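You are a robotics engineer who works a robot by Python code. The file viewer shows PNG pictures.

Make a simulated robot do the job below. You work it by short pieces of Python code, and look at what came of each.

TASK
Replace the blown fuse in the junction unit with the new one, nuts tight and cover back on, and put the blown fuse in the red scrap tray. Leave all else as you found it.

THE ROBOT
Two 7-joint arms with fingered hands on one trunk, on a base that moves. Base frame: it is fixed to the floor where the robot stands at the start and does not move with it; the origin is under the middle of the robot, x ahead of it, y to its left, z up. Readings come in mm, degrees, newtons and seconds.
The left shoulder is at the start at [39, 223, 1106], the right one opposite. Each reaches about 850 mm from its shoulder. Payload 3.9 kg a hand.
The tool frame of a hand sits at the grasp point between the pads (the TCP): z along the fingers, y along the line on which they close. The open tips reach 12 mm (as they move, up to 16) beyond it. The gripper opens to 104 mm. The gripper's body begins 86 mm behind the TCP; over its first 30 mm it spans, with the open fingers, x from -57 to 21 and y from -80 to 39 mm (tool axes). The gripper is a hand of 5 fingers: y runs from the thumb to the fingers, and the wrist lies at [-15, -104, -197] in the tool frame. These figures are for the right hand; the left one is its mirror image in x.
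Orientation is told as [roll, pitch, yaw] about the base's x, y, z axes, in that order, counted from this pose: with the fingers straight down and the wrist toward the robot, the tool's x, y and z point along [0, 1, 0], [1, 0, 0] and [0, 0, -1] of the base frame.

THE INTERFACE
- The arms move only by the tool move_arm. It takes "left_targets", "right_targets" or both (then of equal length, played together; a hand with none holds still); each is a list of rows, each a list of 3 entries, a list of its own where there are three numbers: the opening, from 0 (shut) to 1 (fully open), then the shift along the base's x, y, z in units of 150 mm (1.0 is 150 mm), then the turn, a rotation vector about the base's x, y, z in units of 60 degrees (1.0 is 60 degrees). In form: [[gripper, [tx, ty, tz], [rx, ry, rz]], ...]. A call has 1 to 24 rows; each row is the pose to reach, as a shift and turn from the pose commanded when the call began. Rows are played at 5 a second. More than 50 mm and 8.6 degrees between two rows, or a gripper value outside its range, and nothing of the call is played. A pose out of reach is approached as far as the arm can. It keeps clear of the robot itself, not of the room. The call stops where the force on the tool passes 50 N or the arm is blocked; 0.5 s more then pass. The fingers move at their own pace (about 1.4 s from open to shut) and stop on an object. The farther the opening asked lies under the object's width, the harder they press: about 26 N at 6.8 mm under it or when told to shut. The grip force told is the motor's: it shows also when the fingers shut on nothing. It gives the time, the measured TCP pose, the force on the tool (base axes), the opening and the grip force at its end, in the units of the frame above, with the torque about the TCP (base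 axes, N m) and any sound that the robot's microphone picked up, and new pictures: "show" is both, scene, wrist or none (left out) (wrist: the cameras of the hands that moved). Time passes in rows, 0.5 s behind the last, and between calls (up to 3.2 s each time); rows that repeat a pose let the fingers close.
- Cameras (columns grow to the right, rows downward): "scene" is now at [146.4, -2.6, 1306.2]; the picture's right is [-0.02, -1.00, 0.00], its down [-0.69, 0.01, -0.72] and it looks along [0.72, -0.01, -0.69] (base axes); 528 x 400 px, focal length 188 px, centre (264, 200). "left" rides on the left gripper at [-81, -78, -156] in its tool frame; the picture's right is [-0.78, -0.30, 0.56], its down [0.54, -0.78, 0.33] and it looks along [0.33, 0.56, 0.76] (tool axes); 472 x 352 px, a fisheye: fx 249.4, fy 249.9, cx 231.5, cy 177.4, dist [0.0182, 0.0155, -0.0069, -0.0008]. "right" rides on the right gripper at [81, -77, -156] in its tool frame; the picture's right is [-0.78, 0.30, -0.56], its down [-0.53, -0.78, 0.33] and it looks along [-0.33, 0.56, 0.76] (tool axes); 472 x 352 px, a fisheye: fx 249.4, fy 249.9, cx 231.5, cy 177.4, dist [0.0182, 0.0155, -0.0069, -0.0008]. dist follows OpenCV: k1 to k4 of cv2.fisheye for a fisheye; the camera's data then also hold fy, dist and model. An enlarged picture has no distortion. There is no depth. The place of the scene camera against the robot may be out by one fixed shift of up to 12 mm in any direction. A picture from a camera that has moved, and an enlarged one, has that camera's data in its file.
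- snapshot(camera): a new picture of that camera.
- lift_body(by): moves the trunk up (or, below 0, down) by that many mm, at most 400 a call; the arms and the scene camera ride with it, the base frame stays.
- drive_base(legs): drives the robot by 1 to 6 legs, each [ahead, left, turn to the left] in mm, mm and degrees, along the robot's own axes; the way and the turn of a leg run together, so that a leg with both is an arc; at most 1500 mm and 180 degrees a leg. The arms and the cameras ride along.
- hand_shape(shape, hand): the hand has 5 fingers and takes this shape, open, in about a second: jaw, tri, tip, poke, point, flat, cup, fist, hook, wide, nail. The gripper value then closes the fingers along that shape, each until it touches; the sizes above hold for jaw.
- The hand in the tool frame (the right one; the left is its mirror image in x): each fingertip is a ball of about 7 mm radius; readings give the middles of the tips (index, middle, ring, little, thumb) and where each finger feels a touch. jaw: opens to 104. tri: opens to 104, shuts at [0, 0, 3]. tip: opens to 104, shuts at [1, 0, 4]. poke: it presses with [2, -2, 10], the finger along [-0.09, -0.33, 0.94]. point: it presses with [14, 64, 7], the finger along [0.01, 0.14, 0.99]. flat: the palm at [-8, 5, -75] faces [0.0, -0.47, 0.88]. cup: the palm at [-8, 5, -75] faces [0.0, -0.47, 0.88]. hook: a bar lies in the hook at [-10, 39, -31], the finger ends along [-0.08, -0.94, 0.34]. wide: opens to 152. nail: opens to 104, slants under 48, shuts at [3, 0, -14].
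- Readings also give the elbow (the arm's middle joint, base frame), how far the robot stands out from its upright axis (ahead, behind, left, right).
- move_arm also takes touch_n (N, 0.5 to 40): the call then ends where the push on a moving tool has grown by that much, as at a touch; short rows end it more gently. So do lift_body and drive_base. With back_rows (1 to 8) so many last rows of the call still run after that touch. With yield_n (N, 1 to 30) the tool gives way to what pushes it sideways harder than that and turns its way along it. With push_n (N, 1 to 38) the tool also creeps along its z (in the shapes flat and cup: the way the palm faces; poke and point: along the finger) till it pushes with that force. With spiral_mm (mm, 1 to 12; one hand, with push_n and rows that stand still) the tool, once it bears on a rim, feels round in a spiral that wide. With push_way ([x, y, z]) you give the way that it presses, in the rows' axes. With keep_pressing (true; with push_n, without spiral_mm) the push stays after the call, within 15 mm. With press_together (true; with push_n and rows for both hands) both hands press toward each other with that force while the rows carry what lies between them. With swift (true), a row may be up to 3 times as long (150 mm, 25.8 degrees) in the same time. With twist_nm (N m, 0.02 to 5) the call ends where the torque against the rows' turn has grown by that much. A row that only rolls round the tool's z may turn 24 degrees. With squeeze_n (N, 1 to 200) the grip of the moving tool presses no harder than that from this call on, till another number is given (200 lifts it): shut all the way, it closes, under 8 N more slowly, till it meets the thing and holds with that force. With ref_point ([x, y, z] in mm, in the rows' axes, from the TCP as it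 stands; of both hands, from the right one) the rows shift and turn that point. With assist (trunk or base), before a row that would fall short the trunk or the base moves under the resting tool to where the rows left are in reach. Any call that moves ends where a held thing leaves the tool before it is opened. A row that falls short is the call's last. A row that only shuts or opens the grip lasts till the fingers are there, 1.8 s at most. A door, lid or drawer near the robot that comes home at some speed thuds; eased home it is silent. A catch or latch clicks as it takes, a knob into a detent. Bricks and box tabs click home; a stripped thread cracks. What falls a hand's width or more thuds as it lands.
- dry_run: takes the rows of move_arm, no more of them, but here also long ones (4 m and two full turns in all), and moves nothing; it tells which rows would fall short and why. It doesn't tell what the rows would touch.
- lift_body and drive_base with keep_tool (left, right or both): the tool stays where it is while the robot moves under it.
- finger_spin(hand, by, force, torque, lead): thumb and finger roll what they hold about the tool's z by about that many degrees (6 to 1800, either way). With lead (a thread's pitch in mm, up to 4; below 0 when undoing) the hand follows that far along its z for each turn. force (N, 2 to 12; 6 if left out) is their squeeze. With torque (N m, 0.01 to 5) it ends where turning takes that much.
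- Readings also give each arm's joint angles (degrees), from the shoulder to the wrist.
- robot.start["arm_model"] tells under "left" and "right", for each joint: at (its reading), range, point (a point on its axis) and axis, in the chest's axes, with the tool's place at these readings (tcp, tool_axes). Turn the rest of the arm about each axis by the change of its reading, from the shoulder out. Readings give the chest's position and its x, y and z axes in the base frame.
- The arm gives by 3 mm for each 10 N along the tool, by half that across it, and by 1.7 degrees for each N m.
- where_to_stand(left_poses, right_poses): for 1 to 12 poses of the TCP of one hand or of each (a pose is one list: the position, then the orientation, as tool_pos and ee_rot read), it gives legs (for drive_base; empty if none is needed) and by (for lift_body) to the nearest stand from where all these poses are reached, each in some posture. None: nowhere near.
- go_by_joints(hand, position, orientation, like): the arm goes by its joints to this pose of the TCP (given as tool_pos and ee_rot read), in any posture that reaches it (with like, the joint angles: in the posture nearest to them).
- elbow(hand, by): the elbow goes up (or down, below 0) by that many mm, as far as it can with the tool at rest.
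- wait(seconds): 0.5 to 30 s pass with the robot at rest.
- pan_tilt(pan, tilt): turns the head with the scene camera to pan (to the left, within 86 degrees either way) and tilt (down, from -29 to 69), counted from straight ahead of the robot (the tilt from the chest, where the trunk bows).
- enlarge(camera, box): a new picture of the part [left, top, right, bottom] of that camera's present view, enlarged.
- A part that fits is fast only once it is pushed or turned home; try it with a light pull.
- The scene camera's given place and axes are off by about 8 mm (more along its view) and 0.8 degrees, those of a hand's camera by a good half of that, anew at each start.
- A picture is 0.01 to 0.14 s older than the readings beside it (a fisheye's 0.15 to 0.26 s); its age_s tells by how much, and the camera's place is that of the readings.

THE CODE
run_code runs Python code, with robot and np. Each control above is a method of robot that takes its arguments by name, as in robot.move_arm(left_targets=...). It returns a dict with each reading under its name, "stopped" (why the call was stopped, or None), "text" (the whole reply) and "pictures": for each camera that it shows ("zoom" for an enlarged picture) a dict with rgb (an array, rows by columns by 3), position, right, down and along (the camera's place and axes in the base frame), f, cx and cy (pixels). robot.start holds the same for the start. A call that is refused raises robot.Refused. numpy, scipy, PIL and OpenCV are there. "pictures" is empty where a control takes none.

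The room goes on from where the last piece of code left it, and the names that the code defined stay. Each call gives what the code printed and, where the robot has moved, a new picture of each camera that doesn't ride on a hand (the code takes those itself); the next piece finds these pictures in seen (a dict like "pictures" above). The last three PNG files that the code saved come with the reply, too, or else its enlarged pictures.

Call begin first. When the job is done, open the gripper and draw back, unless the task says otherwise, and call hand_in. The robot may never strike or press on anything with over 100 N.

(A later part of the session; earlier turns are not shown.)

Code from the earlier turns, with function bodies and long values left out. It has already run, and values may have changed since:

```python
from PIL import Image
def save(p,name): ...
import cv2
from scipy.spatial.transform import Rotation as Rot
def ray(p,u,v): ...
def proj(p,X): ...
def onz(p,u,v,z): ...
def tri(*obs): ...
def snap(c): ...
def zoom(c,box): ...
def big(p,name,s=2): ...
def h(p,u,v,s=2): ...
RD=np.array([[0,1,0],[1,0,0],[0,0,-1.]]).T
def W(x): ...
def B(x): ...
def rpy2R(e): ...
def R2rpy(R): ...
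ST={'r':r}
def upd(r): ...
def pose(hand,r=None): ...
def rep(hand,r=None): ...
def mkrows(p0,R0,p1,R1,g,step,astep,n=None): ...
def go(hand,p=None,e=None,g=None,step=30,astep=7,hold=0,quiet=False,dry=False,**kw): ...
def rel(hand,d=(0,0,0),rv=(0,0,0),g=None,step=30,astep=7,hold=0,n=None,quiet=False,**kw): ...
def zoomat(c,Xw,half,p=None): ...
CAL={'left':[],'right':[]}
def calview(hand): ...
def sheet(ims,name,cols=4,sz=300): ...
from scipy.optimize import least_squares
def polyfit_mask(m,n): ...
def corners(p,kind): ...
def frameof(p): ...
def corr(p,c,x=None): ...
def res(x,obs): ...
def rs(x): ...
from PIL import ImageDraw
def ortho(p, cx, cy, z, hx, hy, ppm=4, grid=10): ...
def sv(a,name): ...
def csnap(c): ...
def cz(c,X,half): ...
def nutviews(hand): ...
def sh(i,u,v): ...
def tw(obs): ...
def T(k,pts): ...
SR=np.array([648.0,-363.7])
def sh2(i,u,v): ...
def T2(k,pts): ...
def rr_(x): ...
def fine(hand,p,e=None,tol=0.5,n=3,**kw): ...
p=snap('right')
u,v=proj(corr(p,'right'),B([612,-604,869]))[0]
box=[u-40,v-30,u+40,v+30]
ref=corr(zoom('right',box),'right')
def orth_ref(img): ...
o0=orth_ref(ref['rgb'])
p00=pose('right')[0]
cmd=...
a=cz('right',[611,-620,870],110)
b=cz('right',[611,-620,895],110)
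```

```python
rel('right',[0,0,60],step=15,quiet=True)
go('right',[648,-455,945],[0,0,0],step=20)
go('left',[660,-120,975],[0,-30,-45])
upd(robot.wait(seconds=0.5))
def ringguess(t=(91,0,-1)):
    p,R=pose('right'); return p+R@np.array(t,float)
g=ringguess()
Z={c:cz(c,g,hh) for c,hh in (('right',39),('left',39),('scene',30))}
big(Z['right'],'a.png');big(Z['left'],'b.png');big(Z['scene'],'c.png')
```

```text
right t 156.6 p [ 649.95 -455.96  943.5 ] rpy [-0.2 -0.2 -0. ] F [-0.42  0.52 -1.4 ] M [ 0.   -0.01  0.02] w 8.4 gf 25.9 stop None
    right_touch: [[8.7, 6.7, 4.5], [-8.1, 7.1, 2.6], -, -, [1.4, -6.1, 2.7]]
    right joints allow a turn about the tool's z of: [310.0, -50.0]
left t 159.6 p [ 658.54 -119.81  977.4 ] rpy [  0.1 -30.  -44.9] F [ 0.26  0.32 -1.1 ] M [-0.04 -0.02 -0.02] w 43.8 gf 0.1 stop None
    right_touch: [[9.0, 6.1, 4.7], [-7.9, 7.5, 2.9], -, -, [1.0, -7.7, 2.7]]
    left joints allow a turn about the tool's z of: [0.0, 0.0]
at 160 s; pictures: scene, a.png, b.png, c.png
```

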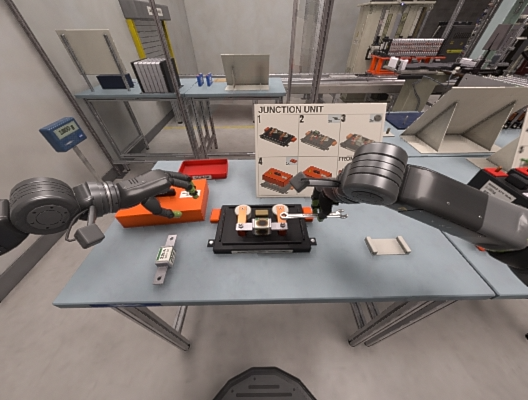

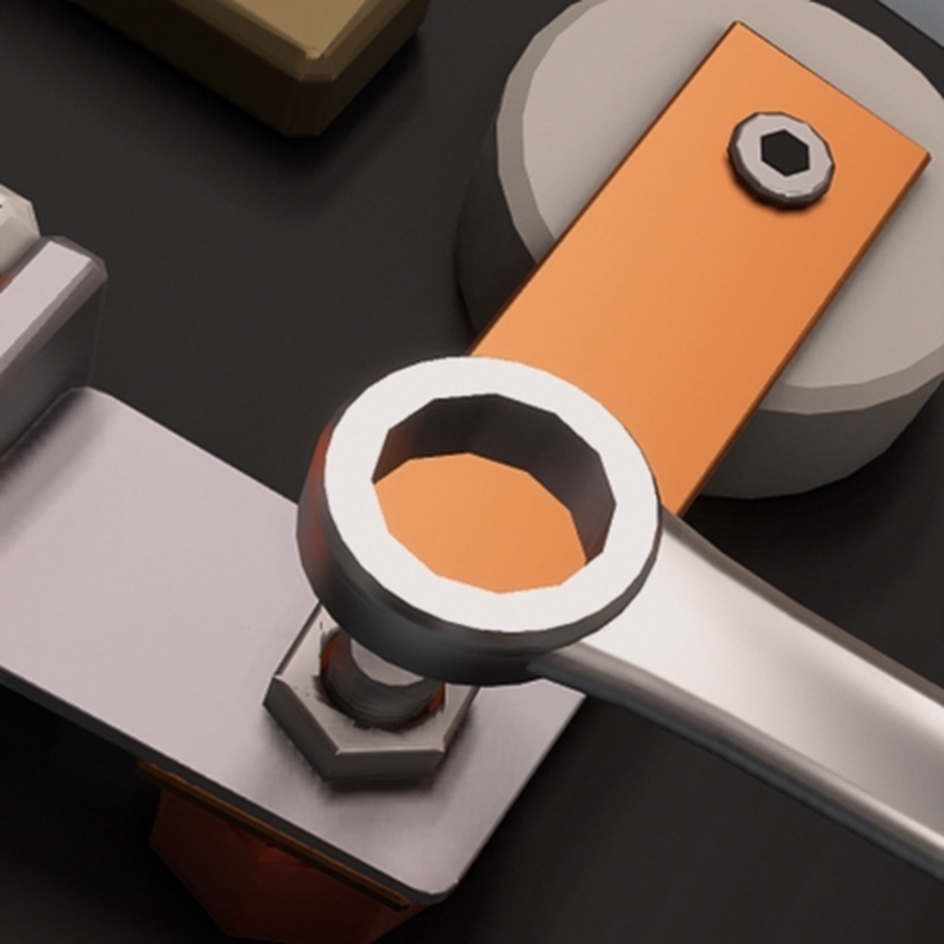

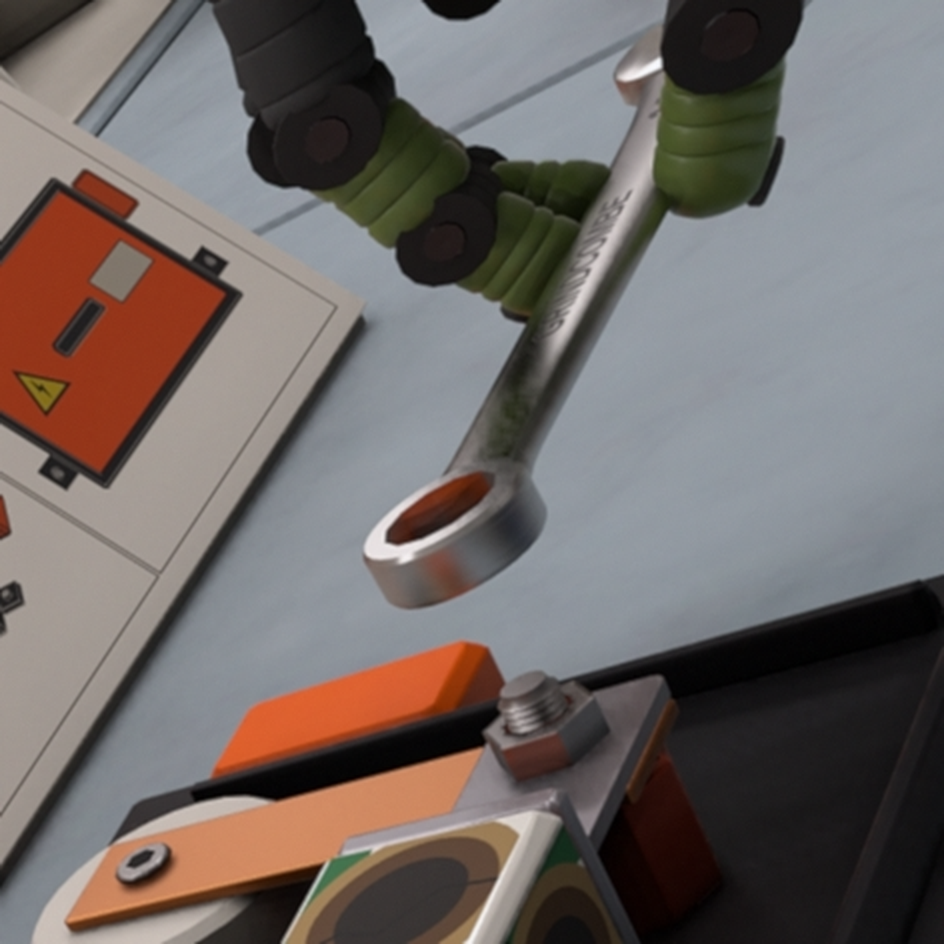

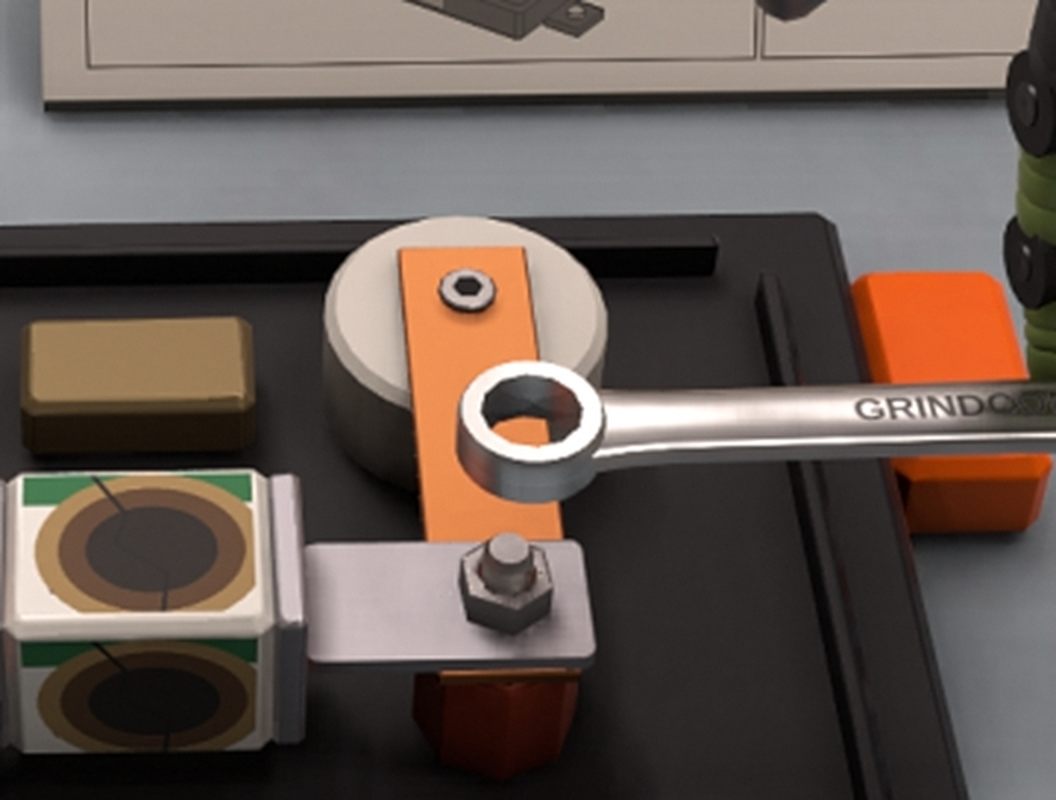

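```python
def ring_edges(p,c=None,thr=None,rmax=110,rmin=25):
    a=p['rgb'].astype(np.float32).min(2)
    P=[];Q=[]
    thr=thr or 0.8*np.percentile(a[int(c[1]-rmax*.8):int(c[1]+rmax*.8),int(c[0]-rmax*.8):int(c[0]+rmax*.8)],95)
    for t in np.radians(np.arange(0,360,2)):
        d=np.array([np.cos(t),np.sin(t)]); rr=np.arange(rmin,rmax,.2); xy=(np.array(c)+rr[:,None]*d).astype(np.float32)
        v=cv2.remap(a,xy[:,0:1].copy(),xy[:,1:2].copy(),cv2.INTER_LINEAR).ravel()>thr
        k=np.where(v)[0]
        if len(k)==0 or k[0]==0: continue
        k0=k[0];k1=k0
        while k1+1<len(v) and v[k1+1]: k1+=1
        Q.append(xy[k0])
        if k1<len(v)-1: P.append(xy[k1])
    return np.array(P),np.array(Q)
def raysW(p,uv):
    D=np.stack([(uv[:,0]-p['cx'])/p['f'],(uv[:,1]-p['cy'])/p['f'],np.ones(len(uv))],1)@frameof(p).T
    return W(p['position']),W(D)
def ring_res(p,P,Q,c,Rm,Ro,Ri):
    n=Rm[:,2]; out=[]
    for k,S in enumerate((P,Q)):
        o,D=raysW(p,S); X=o+D*(((c-o)@n)/(D@n))[:,None]; L=(X-c)@Rm
        rad=np.hypot(L[:,0],L[:,1])
        if k==0: out.append(rad-Ro)
        else:
            a=(np.degrees(np.arctan2(L[:,1],L[:,0]))%30)-15
            out.append(rad*np.cos(np.radians(a))-Ri*np.cos(np.radians(15)))
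    return np.concatenate(out)
Pr,Qr=ring_edges(Z['right'],(246,246)); Ps,Qs=ring_edges(Z['scene'],(265,205),rmax=42,rmin=10)
print(tw([h(Z['right'],493,493),h(Z['left'],437,508),h(Z['scene'],532,411)]))
print('stud',tw([h(Z['left'],526,688),h(Z['scene'],509,547)]), W(onz(*h(Z['left'],526,688),914.4)),W(onz(*h(Z['scene'],509,547),914.4)))
for Ro in (10.0,10.15,10.3):
    f=least_squares(lambda x:ring_res(Z['right'],Pr,Qr,x[:3],Rot.from_euler('ZXY',x[3:6],degrees=True).as_matrix(),Ro,x[6]),np.r_[g,0,0,10,7.3],loss='soft_l1',f_scale=.03)
    p_,R_=pose('right'); print(Ro,f.x,np.median(abs(f.fun)),'tool',R_.T@(f.x[:3]-p_))
```

```text
(array([ 647.91, -364.79,  944.26]), [1.2, 1.1, 0.4])
stud (array([ 647.16, -363.92,  913.2 ]), [1.0, 1.0]) [ 644.76 -360.68  914.4 ] [ 647.47 -363.82  914.4 ]
10.0 [ 648.13 -364.49  946.67    1.18   -1.25    2.93    7.5 ] 0.011752203500737135 tool [91.48 -2.12 -3.76]
10.15 [ 649.29 -364.31  944.29    1.18   -1.25    2.93    7.62] 0.011925270439199664 tool [91.67 -0.97 -1.37]
10.3 [ 650.45 -364.14  941.9     1.18   -1.25    2.93    7.73] 0.012098294059739612 tool [91.86  0.18  1.02]
at 160 s; pictures: none, as the robot has not moved
```

```python
RT={'c':np.array([91.67,-0.97,-1.37]),'R':None}
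RT['R']=pose('right')[1].T@Rot.from_euler('ZXY',[1.18,-1.25,2.93],degrees=True).as_matrix()
def ringpose():
    p,R=pose('right'); return p+R@RT['c'],R@RT['R']
def eul(R): return Rot.from_matrix(R).as_euler('ZXY',degrees=True)
def measring(update=True,p=None,verbose=True):
    c0,R0=ringpose(); p=p or cz('right',c0,39)
    uv=proj(p,B(c0))[0]; P,Q=ring_edges(p,uv)
    f=least_squares(lambda x:ring_res(p,P,Q,x[:3],Rot.from_euler('ZXY',x[3:6],degrees=True).as_matrix(),10.15,7.62),np.r_[c0,eul(R0)],loss='cauchy',f_scale=.04)
    p_,R_=pose('right'); ct=R_.T@(f.x[:3]-p_); Rt=R_.T@Rot.from_euler('ZXY',f.x[3:6],degrees=True).as_matrix()
    q=np.mean(abs(f.fun)<.06)
    if verbose: print('ring',f.x,'inl %.2f n %d'%(q,len(f.fun)),'tool',ct,'rel',eul(RD@Rt))
    if update and q>.6: RT['c'],RT['R']=ct,Rt
    return p,f.x
def ringgo(c,yaw,**kw):
    Rr=Rot.from_euler('z',yaw,degrees=True).as_matrix(); R=Rr@RT['R'].T
    return go('right',np.array(c)-R@RT['c'],R,**kw)
def drawring(p,c,Rm,s=2,extra=None):
    im=Image.fromarray(p['rgb']); im=im.resize((im.width*s,im.height*s),Image.LANCZOS); d=ImageDraw.Draw(im)
    def poly(X,col):
        uv=(proj(p,B(X))+.5)*s-.5; d.line([tuple(q) for q in uv],fill=col,width=1)
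    t=np.radians(np.arange(0,361,30)); 
    poly(c+(np.stack([7.62*np.cos(t),7.62*np.sin(t),0*t],1))@Rm.T,(0,255,0))
    poly(c+(np.stack([7.62*np.cos(t),7.62*np.sin(t),0*t-8],1))@Rm.T,(0,160,255))
    t=np.radians(np.arange(0,361,10)); poly(c+(np.stack([10.15*np.cos(t),10.15*np.sin(t),0*t],1))@Rm.T,(0,255,0))
    if extra is not None: poly(np.array(extra)+np.stack([3.2*np.cos(t),3.2*np.sin(t),0*t],1),(255,0,255))
    return np.array(im)
ringgo([*SR,935],-24,step=15,astep=5)
upd(robot.wait(seconds=0.5)); measring()
ringgo([*SR,925],-24,step=5,touch_n=2)
upd(robot.wait(seconds=0.5)); p,x=measring()
c,Rm=ringpose(); zl=cz('left',c,39); zs=cz('scene',c,30)
sv(drawring(p,c,Rm,2,[*SR,914.4]),'a.png');sv(drawring(zl,c,Rm,2,[*SR,914.4]),'b.png');sv(drawring(zs,c,Rm,2,[*SR,914.4]),'c.png')
```

```text
right t 161.8 p [ 609.55 -448.47  933.  ] rpy [  1.1  -3.2 -25.5] F [-1.01 -0.53 -0.8 ] M [-0.01 -0.    0.  ] w 8.2 gf 26.3 stop None
    right_touch: [[9.7, 7.3, 4.1], [-7.3, 6.9, 2.6], -, -, [0.9, -7.2, 2.7]]
    right joints allow a turn about the tool's z of: [270.0, -80.0]
ring [ 647.9  -364.05  935.61  -24.5    -1.77   -0.43] inl 0.46 n 270 tool [92.64 -1.52 -0.98] rel [ 1.   -2.71  2.79]
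right t 163.6 p [ 608.36 -446.73  921.3 ] rpy [  0.9  -3.2 -24.9] F [-0.04 -0.09 -1.2 ] M [-0.01  0.   -0.02] w 8.2 gf 26.2 stop None
    right_touch: [[9.7, 7.0, 4.1], [-8.1, 6.2, 3.0], -, -, [1.2, -7.8, 2.6]]
    right joints allow a turn about the tool's z of: [270.0, -80.0]
ring [ 581.43 -351.1  1048.63   -1.87  -14.16   50.69] inl 0.16 n 172 tool [  77.42  -57.6  -129.77] rel [ 23.79 -13.66  53.95]
at 164 s; pictures: scene, a.png, b.png, c.png
```

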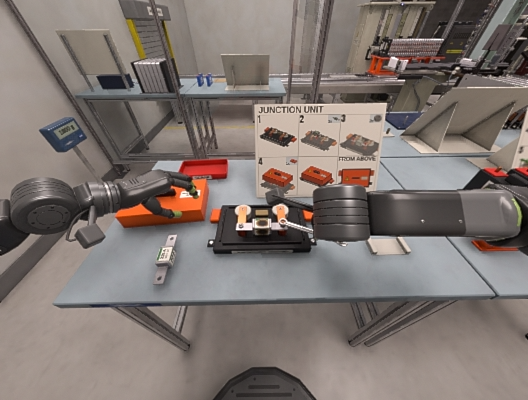

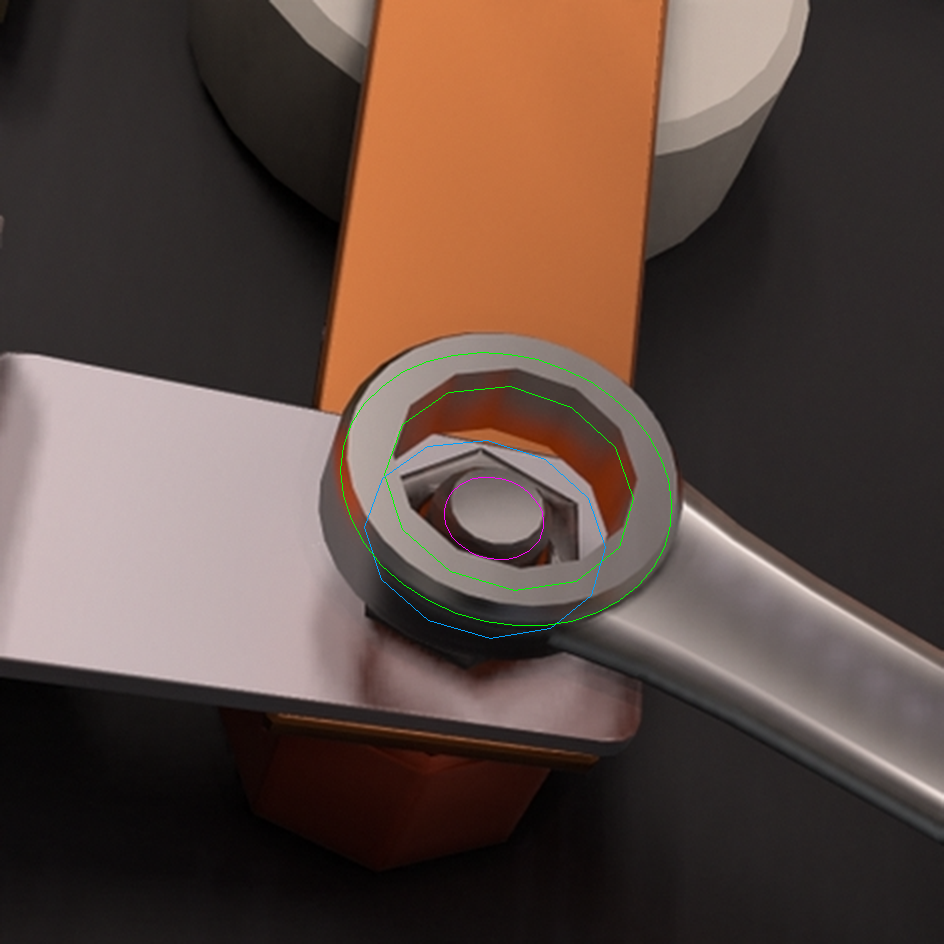

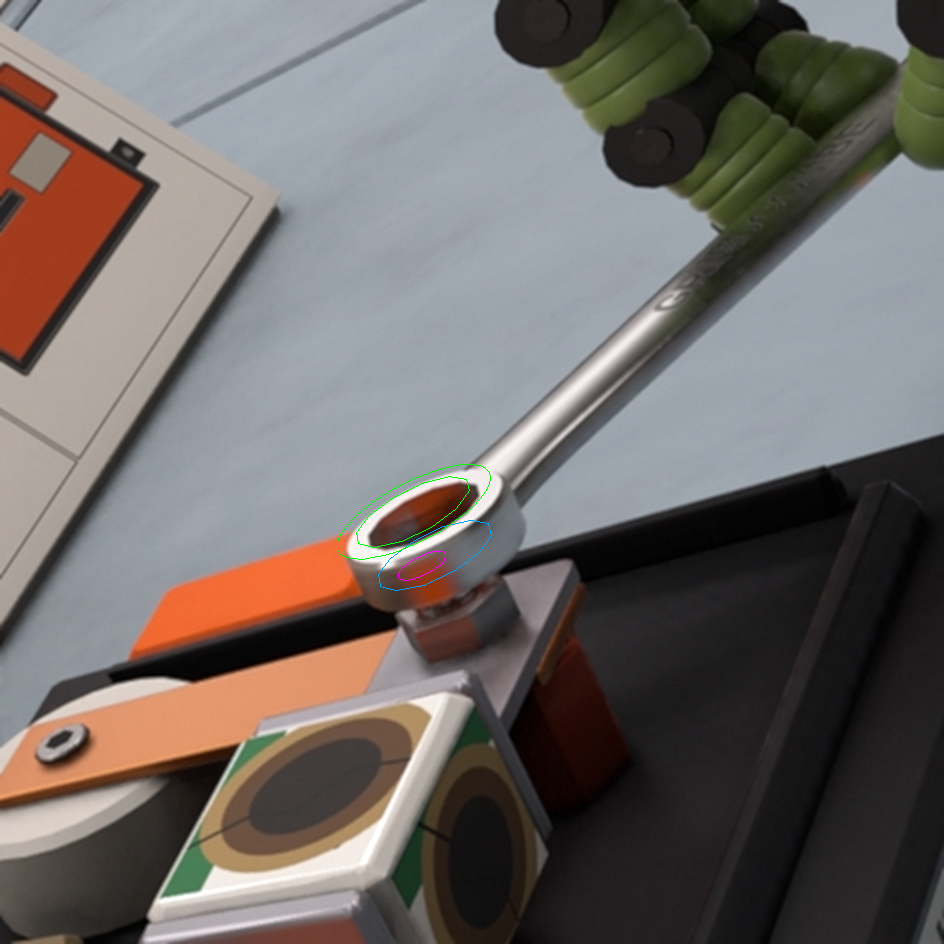

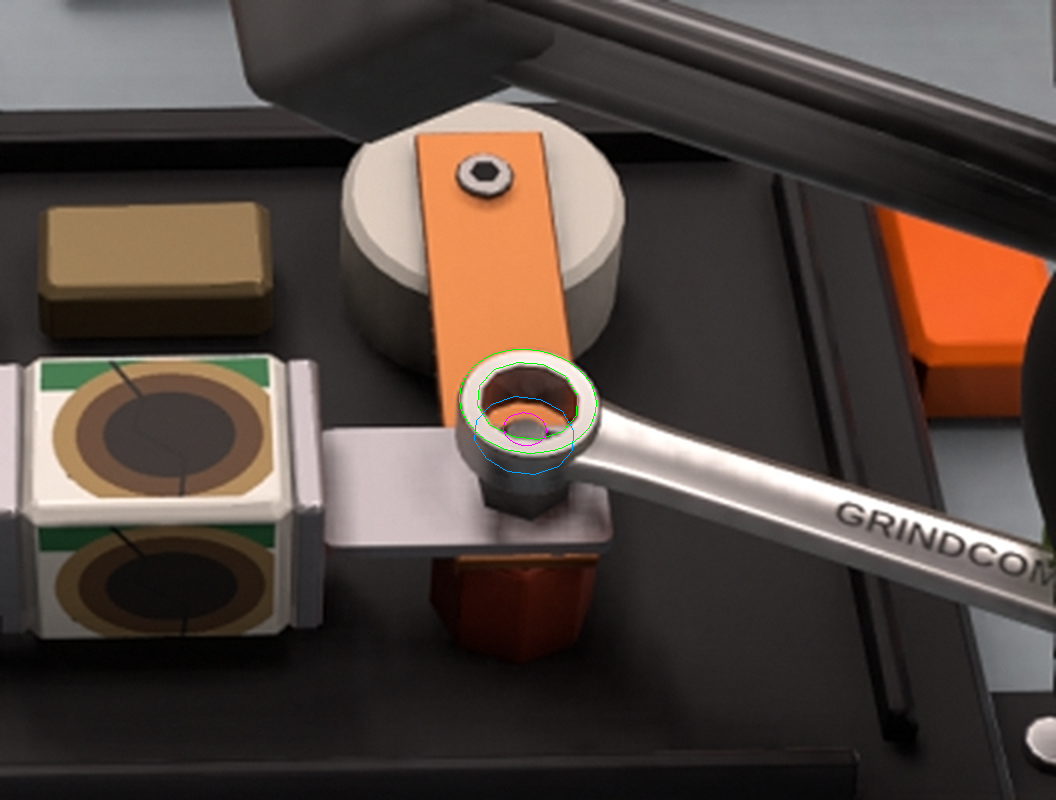

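```python
p_,R_=pose('right'); print('cam in tool',R_.T@(W(p['position'])-p_))
def edgefit(p,model,x0,searches=(14,7,4,3),prior=None):
    # model(x)->(pts Nx3 W, tangents Nx3)
    a=cv2.GaussianBlur(p['rgb'].astype(np.float32),(0,0),0.9); x=np.array(x0,float)
    for sr in searches:
        X,Tn=model(x); uv=proj(p,B(X)); t=proj(p,B(X+.05*Tn))-uv; t/=np.linalg.norm(t,axis=1)[:,None]; n=np.stack([-t[:,1],t[:,0]],1)
        ss_=np.arange(-sr,sr+.01,.25); xy=(uv[:,None]+ss_[None,:,None]*n[:,None]).astype(np.float32)
        v=cv2.remap(a,xy[...,0].copy(),xy[...,1].copy(),cv2.INTER_LINEAR)
        g=np.linalg.norm(v[:,4:]-v[:,:-4],axis=2); gw=g*np.exp(-.5*(ss_[2:-2]/sr)**2); k=gw.argmax(1); w=np.minimum(g.max(1)/15,1)
        E=uv+ss_[2:-2][k][:,None]*n
        def rf(y):
            r=w*((proj(p,B(model(y)[0]))-E)*n).sum(1)
            return r if prior is None else np.r_[r,(y-np.array(x0))/np.array(prior)]
        f=least_squares(rf,x,loss='cauchy',f_scale=max(.5,sr/5)); x=f.x
    return x,np.mean(abs(f.fun[:len(w)])<.8)
def circ(c,Rm,r,a0=0,a1=360,st=6):
    t=np.radians(np.arange(a0,a1,st)); return c+np.stack([r*np.cos(t),r*np.sin(t),0*t],1)@Rm.T, np.stack([-np.sin(t),np.cos(t),0*t],1)@Rm.T
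def gon(c,Rm,r,n,a0=0,fr=(.15,.3,.5,.7,.85)):
    t=np.radians(a0+np.arange(n+1)*360/n); C=np.stack([r*np.cos(t),r*np.sin(t),0*t],1); P=[];Tn=[]
    for i in range(n):
        for f_ in fr: P.append(C[i]+f_*(C[i+1]-C[i])); Tn.append((C[i+1]-C[i])/np.linalg.norm(C[i+1]-C[i]))
    return c+np.array(P)@Rm.T,np.array(Tn)@Rm.T
def ringmodel(x):
    Rm=Rot.from_euler('ZXY',x[3:6],degrees=True).as_matrix()
    a,b=circ(x[:3],Rm,10.15),gon(x[:3],Rm,7.62,12); return np.vstack([a[0],b[0]]),np.vstack([a[1],b[1]])
def coarse(p,model,x0,rng=3.0,st=.25,extra=None):
    a=cv2.GaussianBlur(p['rgb'].astype(np.float32),(0,0),1.3)
    gx=cv2.Sobel(a,cv2.CV_32F,1,0);gy=cv2.Sobel(a,cv2.CV_32F,0,1)
    X,Tn=model(np.array(x0,float)); uv=proj(p,B(X)); t=proj(p,B(X+.05*Tn))-uv; t/=np.linalg.norm(t,axis=1)[:,None]
    best=(-1,None)
    for dx in np.arange(-rng,rng+.01,st):
        for dy in np.arange(-rng,rng+.01,st):
            q=proj(p,B(X+[dx,dy,0])); u=np.clip(q[:,0].round().astype(int),0,a.shape[1]-1); v=np.clip(q[:,1].round().astype(int),0,a.shape[0]-1)
            s_=np.minimum(np.linalg.norm(gx[v,u]*-t[:,1:2]+gy[v,u]*t[:,0:1],axis=1),60).mean()
            if s_>best[0]: best=(s_,(dx,dy))
    x=np.array(x0,float); x[:2]+=best[1]; return x
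def measring(update=True,p=None,rng=3):
    c0,R0=ringpose(); p=p or cz('right',c0,39)
    x=coarse(p,ringmodel,np.r_[c0,eul(R0)],rng)
    x,q=edgefit(p,ringmodel,x,(6,4,3,2.5),prior=[5,5,5,5,5,5])
    p_,R_=pose('right'); ct=R_.T@(x[:3]-p_); Rt=R_.T@Rot.from_euler('ZXY',x[3:6],degrees=True).as_matrix()
    print('ring',x,'inl %.2f'%q,'tool',ct,'rel',eul(RD@Rt))
    if update and q>.6: RT['c'],RT['R']=ct,Rt
    return p,x
def measstud(p,S,rng=2.5):
    m=lambda x:circ(np.r_[x[:2],914.4],np.eye(3),3.1,st=8)
    x=coarse(p,m,S,rng,.2); x,q=edgefit(p,m,x,(4,3,2.5)); print('stud',x,'inl %.2f'%q); return x
p,x=measring(p=p); s_=measstud(p,SR)
c,Rm=ringpose(); sv(drawring(p,c,Rm,2,[*s_,914.4]),'a.png')
print('offset',x[:2]-s_)
```

```text
cam in tool [  79.36  -77.17 -162.79]
ring [ 647.55 -363.51  923.39  -23.81   -0.53   -0.11] inl 0.98 tool [92.2   0.73 -0.97] rel [ 1.12 -1.27  3.01]
stud [ 649.25 -363.79] inl 0.69
offset [-1.7   0.27]
at 164 s; pictures: a.png
```

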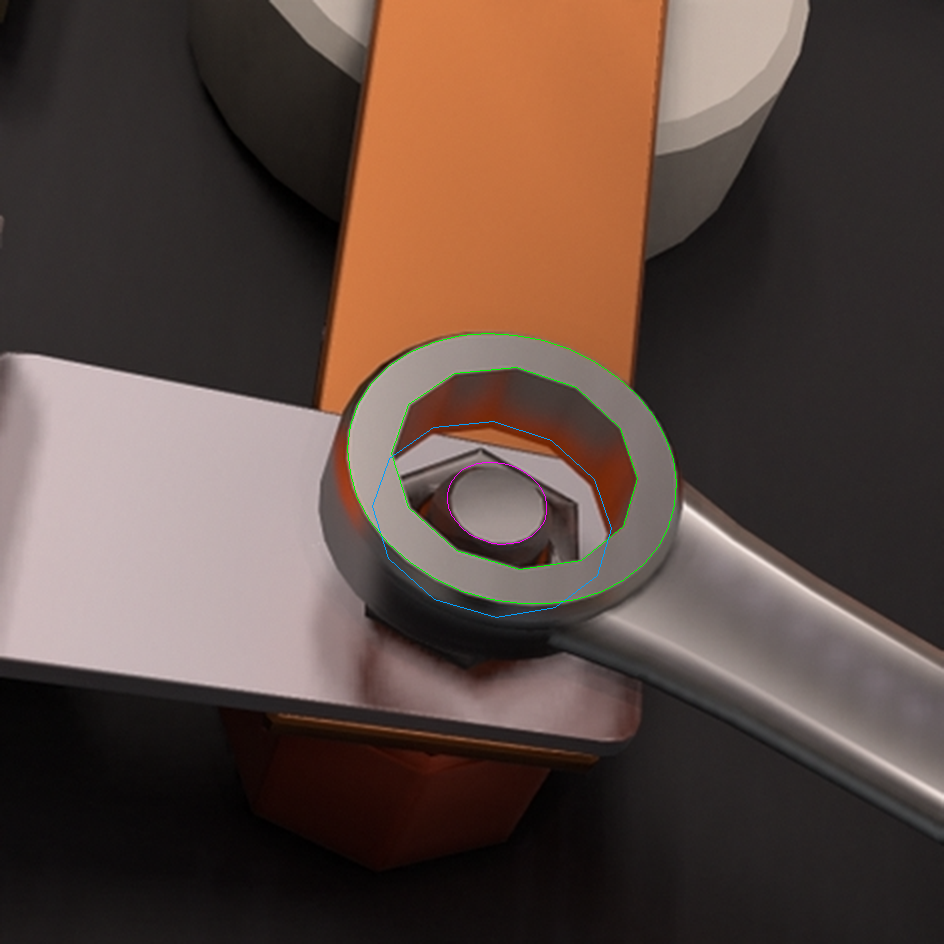

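```python
for d in CAL['right'][:4]:
    p_,R_=d['pose']; print(R_.T@(W(d['full']['position'])-p_), R_.T@(W(d['lab']['position'])-p_))
def look(S,side=True):
    upd(robot.wait(seconds=0.5)); p,x=measring(); s_=measstud(p,S); print('offset',x[:2]-s_)
    c,Rm=ringpose(); sv(drawring(p,c,Rm,2,[*s_,914.4]),'a.png')
    if side:
        zl=cz('left',c,39); zs=cz('scene',c,44)
        a=np.array(Image.fromarray(zl['rgb']).crop((118,118,354,354)).resize((708,708),Image.LANCZOS))
        u,v=proj(zs,B(c))[0].astype(int)
        b=np.array(Image.fromarray(zs['rgb']).crop((u-70,v-60,u+70,v+80)).resize((708,708),Image.LANCZOS))
        sv(np.hstack([a,b]),'b.png')
    return x,s_
rel('right',[1.3,-0.2,-3],step=1.5,touch_n=2)
x,s_=look(SR)
```

```text
[  80.92  -79.75 -155.46] [  80.96  -79.84 -155.46]
[  82.33  -76.99 -153.61] [  82.33  -76.99 -153.71]
[  82.43  -78.12 -153.57] [  82.33  -78.13 -153.57]
[  82.    -76.75 -154.87] [  82.03  -76.62 -154.86]
right t 165.0 p [ 608.94 -446.66  919.3 ] rpy [  0.8  -3.2 -24.9] F [-0.16 -0.36 -0.9 ] M [-0.01  0.02  0.01] w 8.2 gf 25.8 stop None
    right_touch: [[9.1, 6.3, 3.5], [-8.2, 7.6, 2.5], -, -, [1.0, -7.3, 2.8]]
    right joints allow a turn about the tool's z of: [270.0, -80.0]
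ring [ 648.16 -362.79  920.52  -23.59   -0.71   -0.02] inl 0.97 tool [92.49  0.21  0.44] rel [ 1.34 -1.54  3.  ]
stud [ 648.16 -363.34] inl 0.53
offset [-0.01  0.55]
at 166 s; pictures: scene, a.png, b.png
```

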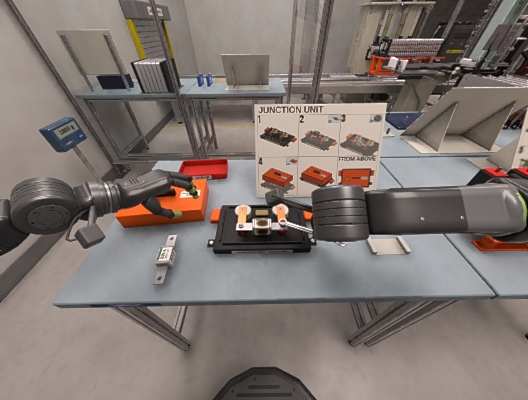

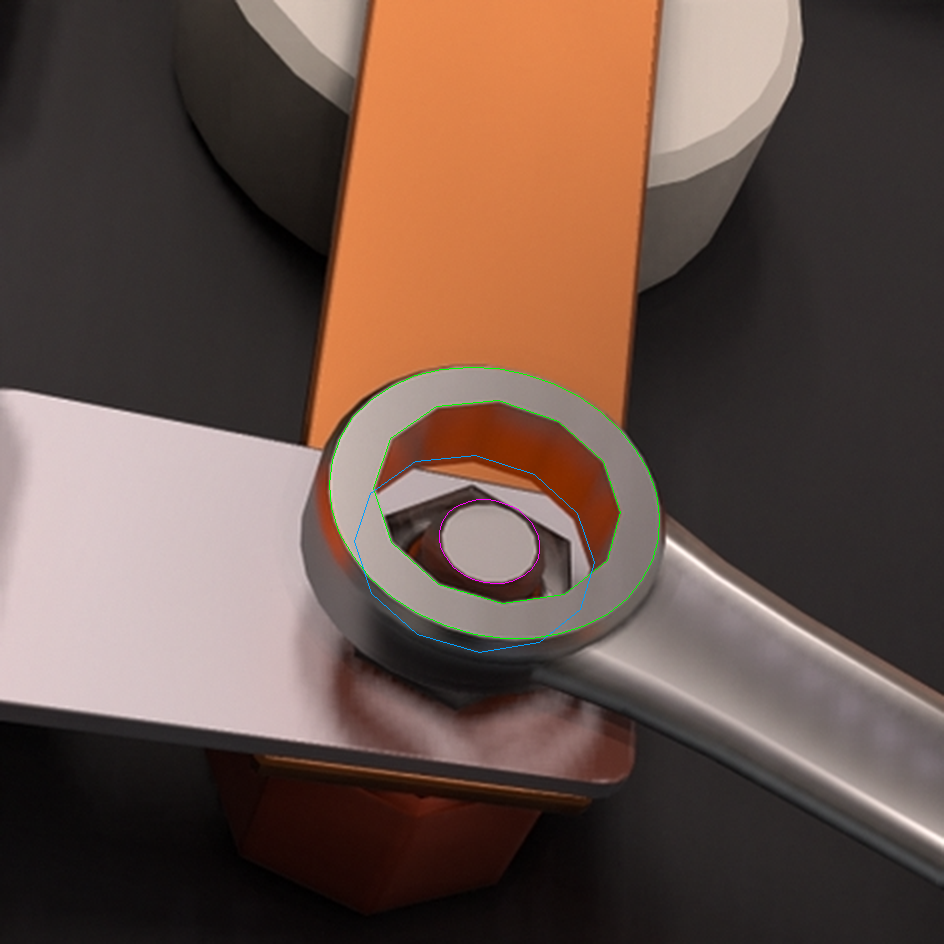

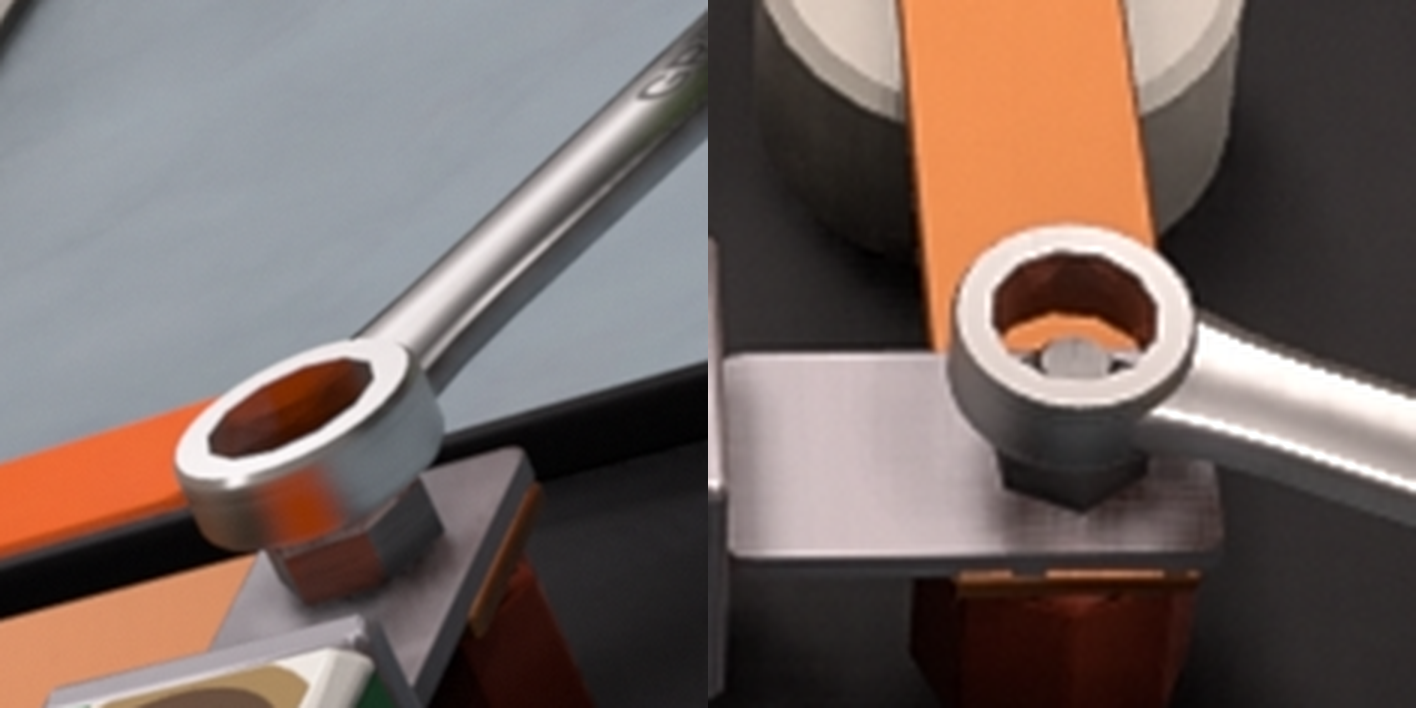

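```python
rel('right',[-0.2,-0.6,-0.8],hold=1,quiet=True)
rel('right',[0,0,-7],step=0.7,touch_n=2)
x,s_=look(SR)
```

```text
right t 168.3 p [ 609.93 -447.88  911.7 ] rpy [  1.   -3.1 -24.9] F [ 0.61 -0.83 -0.4 ] M [ 0.02  0.02 -0.02] w 8.0 gf 26.1 stop None
    right_touch: [[10.3, 6.2, 4.1], [-7.5, 6.8, 2.6], -, -, [-0.2, -7.2, 3.5]]
    right joints allow a turn about the tool's z of: [270.0, -80.0]
ring [ 647.43 -365.35  918.76  -22.72    2.46   -0.44] inl 0.95 tool [90.74 -0.14 -5.66] rel [2.04 1.68 2.69]
stud [ 649.48 -366.15] inl 0.76
offset [-2.04  0.79]
at 169 s; pictures: scene, a.png, b.png
```

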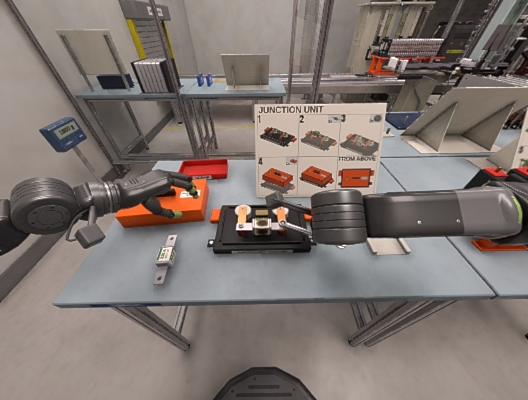

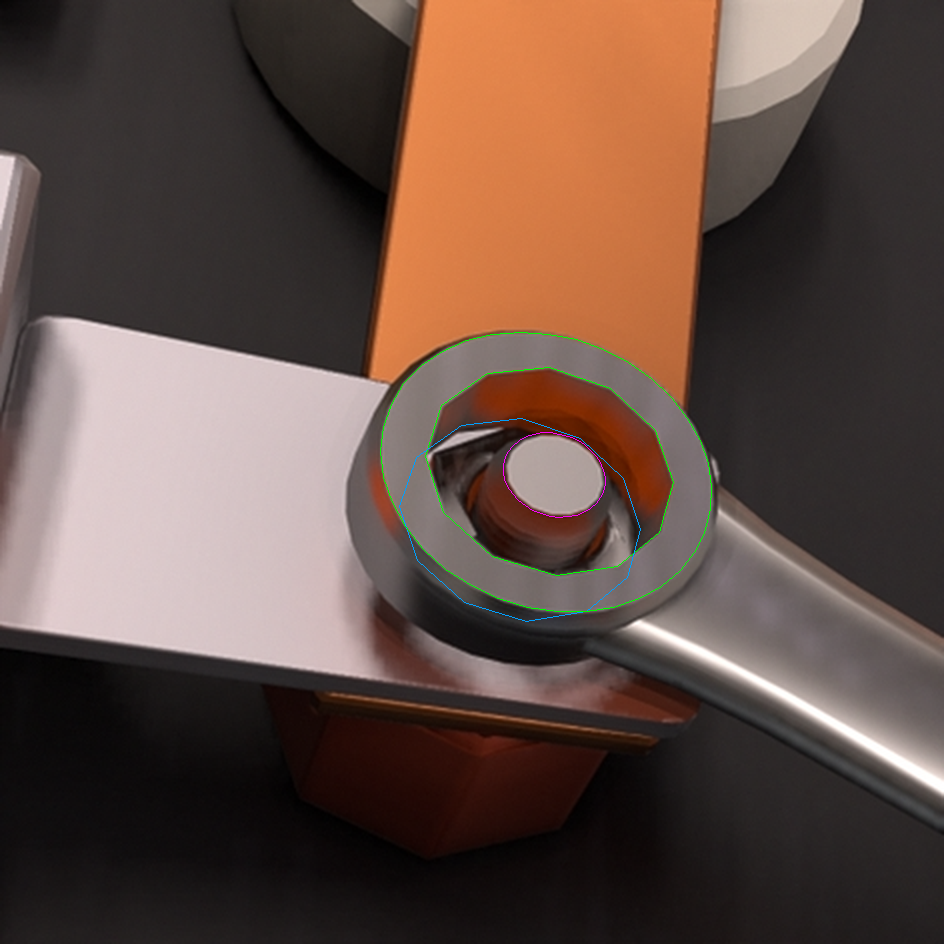

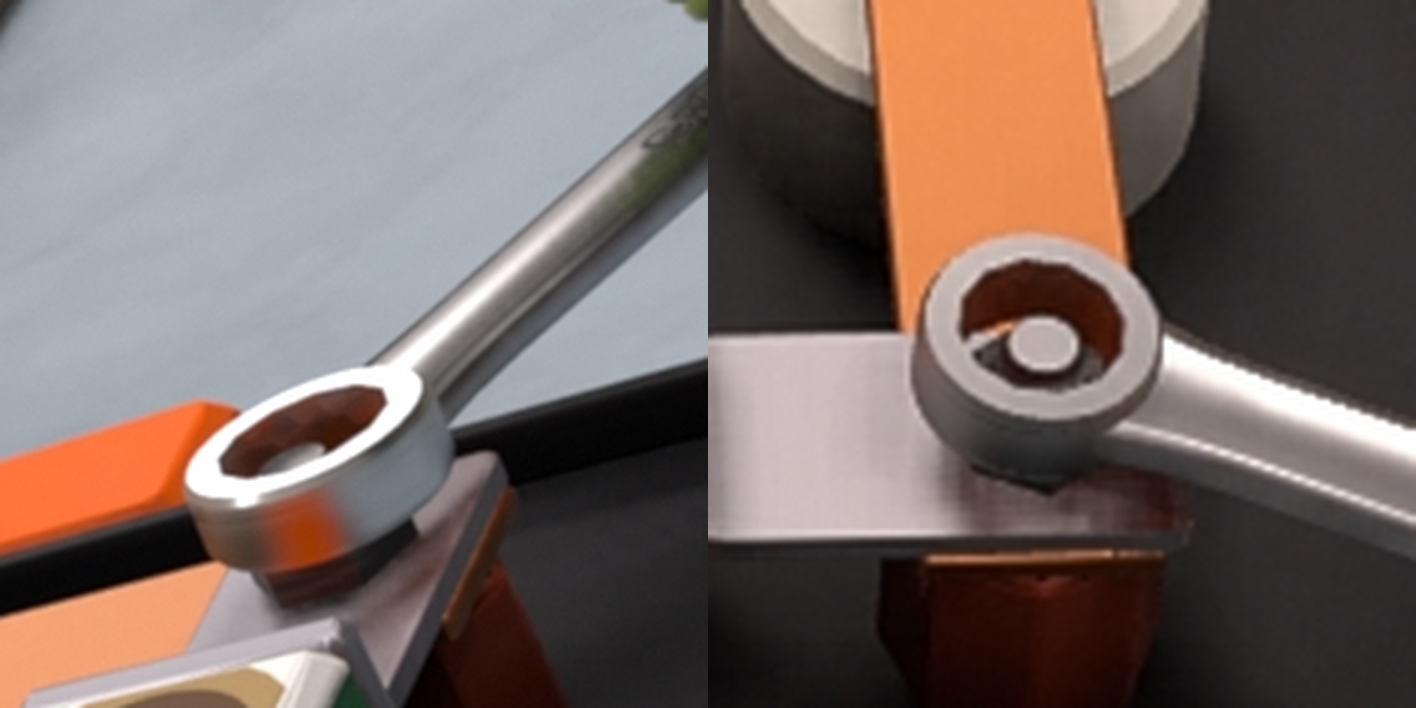

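```python
rel('right',[1.6,-0.8,0],step=0.4,hold=1)
x,s_=look(SR)
```

```text
right t 170.2 p [ 611.62 -446.33  911.2 ] rpy [  0.9  -3.1 -24.8] F [-0.58 -1.28 -0.2 ] M [0.01 0.02 0.02] w 8.0 gf 25.9 stop None
    right_touch: [[9.3, 6.2, 3.6], [-7.7, 6.5, 3.5], -, -, [1.5, -7.5, 3.6]]
    right joints allow a turn about the tool's z of: [270.0, -80.0]
ring [ 648.16 -363.58  914.06  -22.97    0.84   -0.32] inl 0.94 tool [90.49 -1.48 -1.52] rel [1.78 0.04 2.81]
stud [ 647.75 -363.52] inl 0.62
offset [ 0.41 -0.06]
at 171 s; pictures: scene, a.png, b.png
```

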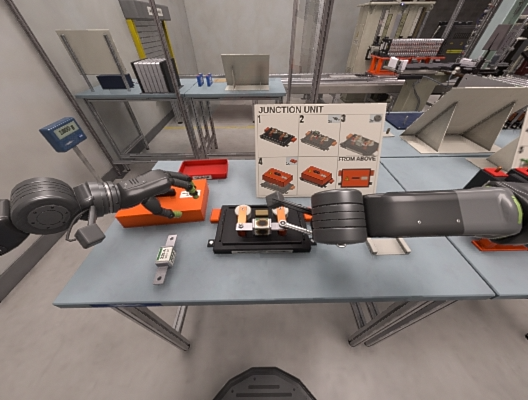

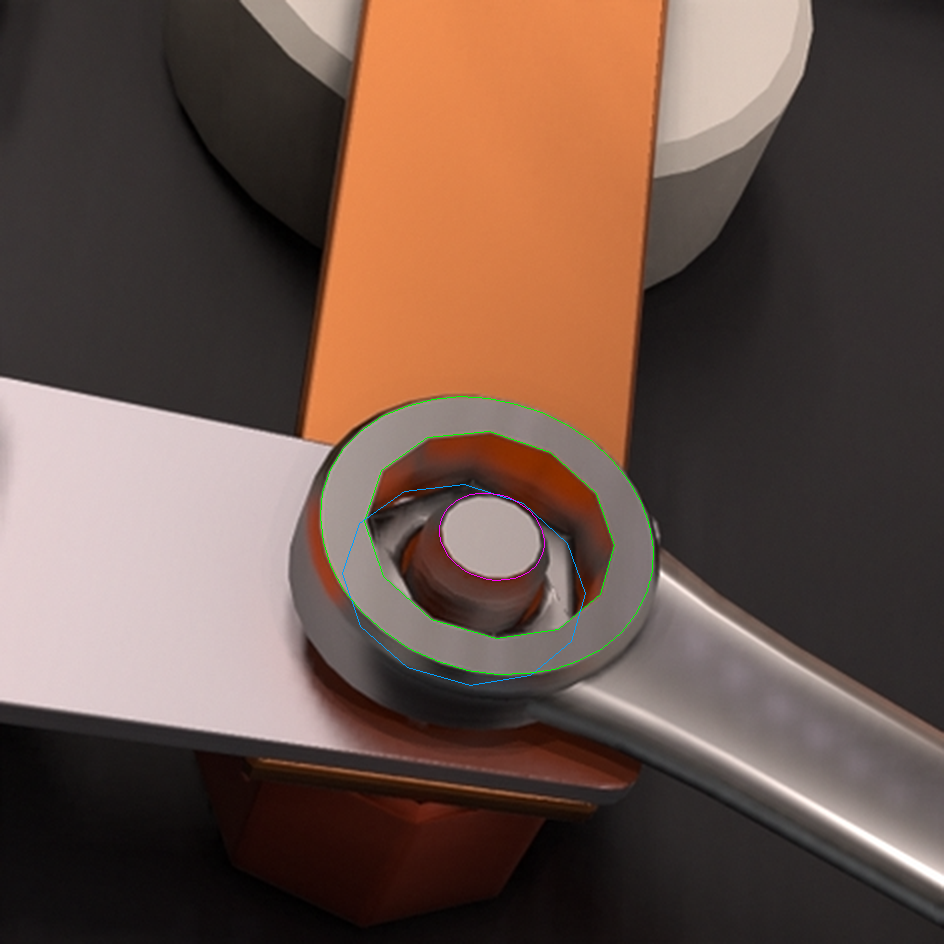

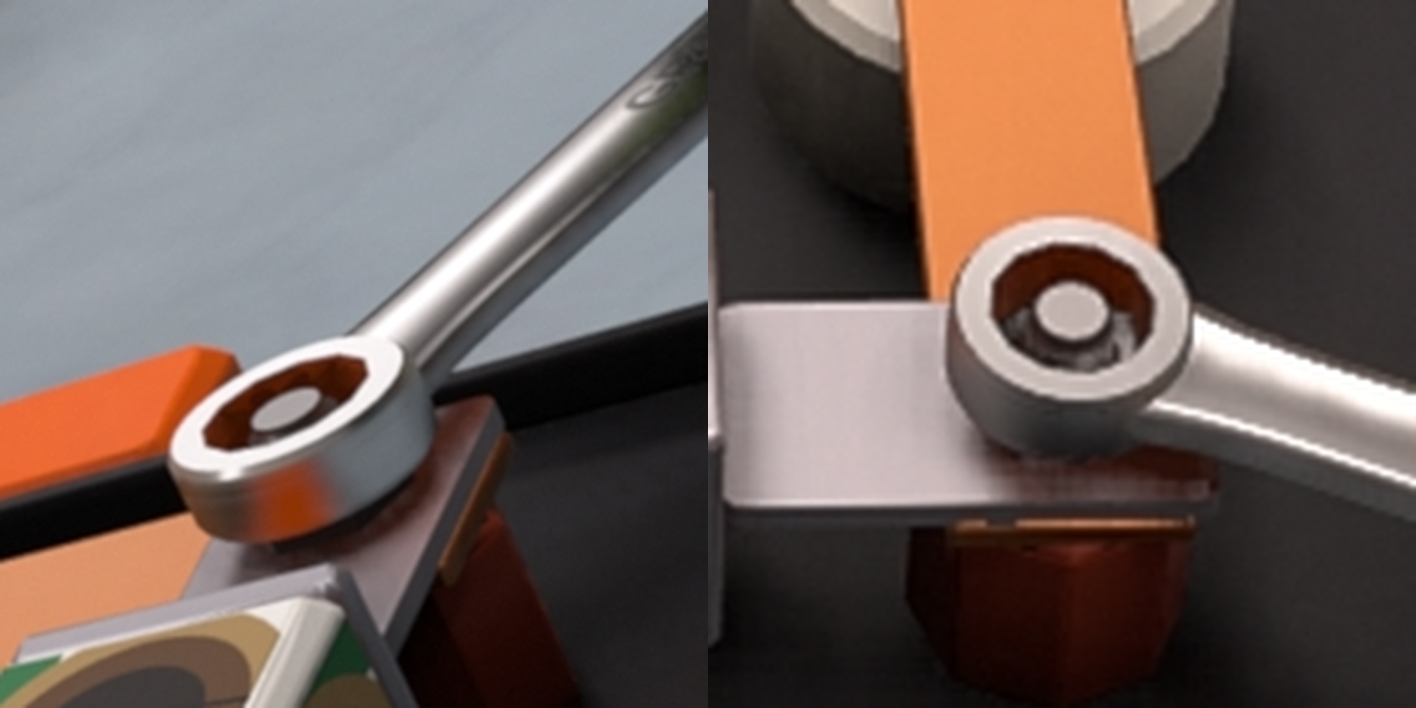

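```python
rel('right',[0,0,-3.5],step=0.7,hold=1)
x,s_=look(SR)
```

```text
right t 172.0 p [ 610.35 -448.17  907.6 ] rpy [  0.9  -3.1 -24.8] F [ 0.45  0.02 -0.4 ] M [0.   0.03 0.04] w 8.0 gf 26.1 stop None
    right_touch: [[9.0, 5.9, 4.1], [-8.1, 6.7, 2.7], -, -, [1.2, -6.8, 2.4]]
    right joints allow a turn about the tool's z of: [270.0, -80.0]
ring [ 648.82 -365.25  911.52  -22.54    0.98   -0.26] inl 0.89 tool [91.46  0.36 -2.47] rel [2.2  0.2  2.88]
stud [ 648.54 -364.98] inl 0.51
offset [ 0.28 -0.27]
at 173 s; pictures: scene, a.png, b.png
```

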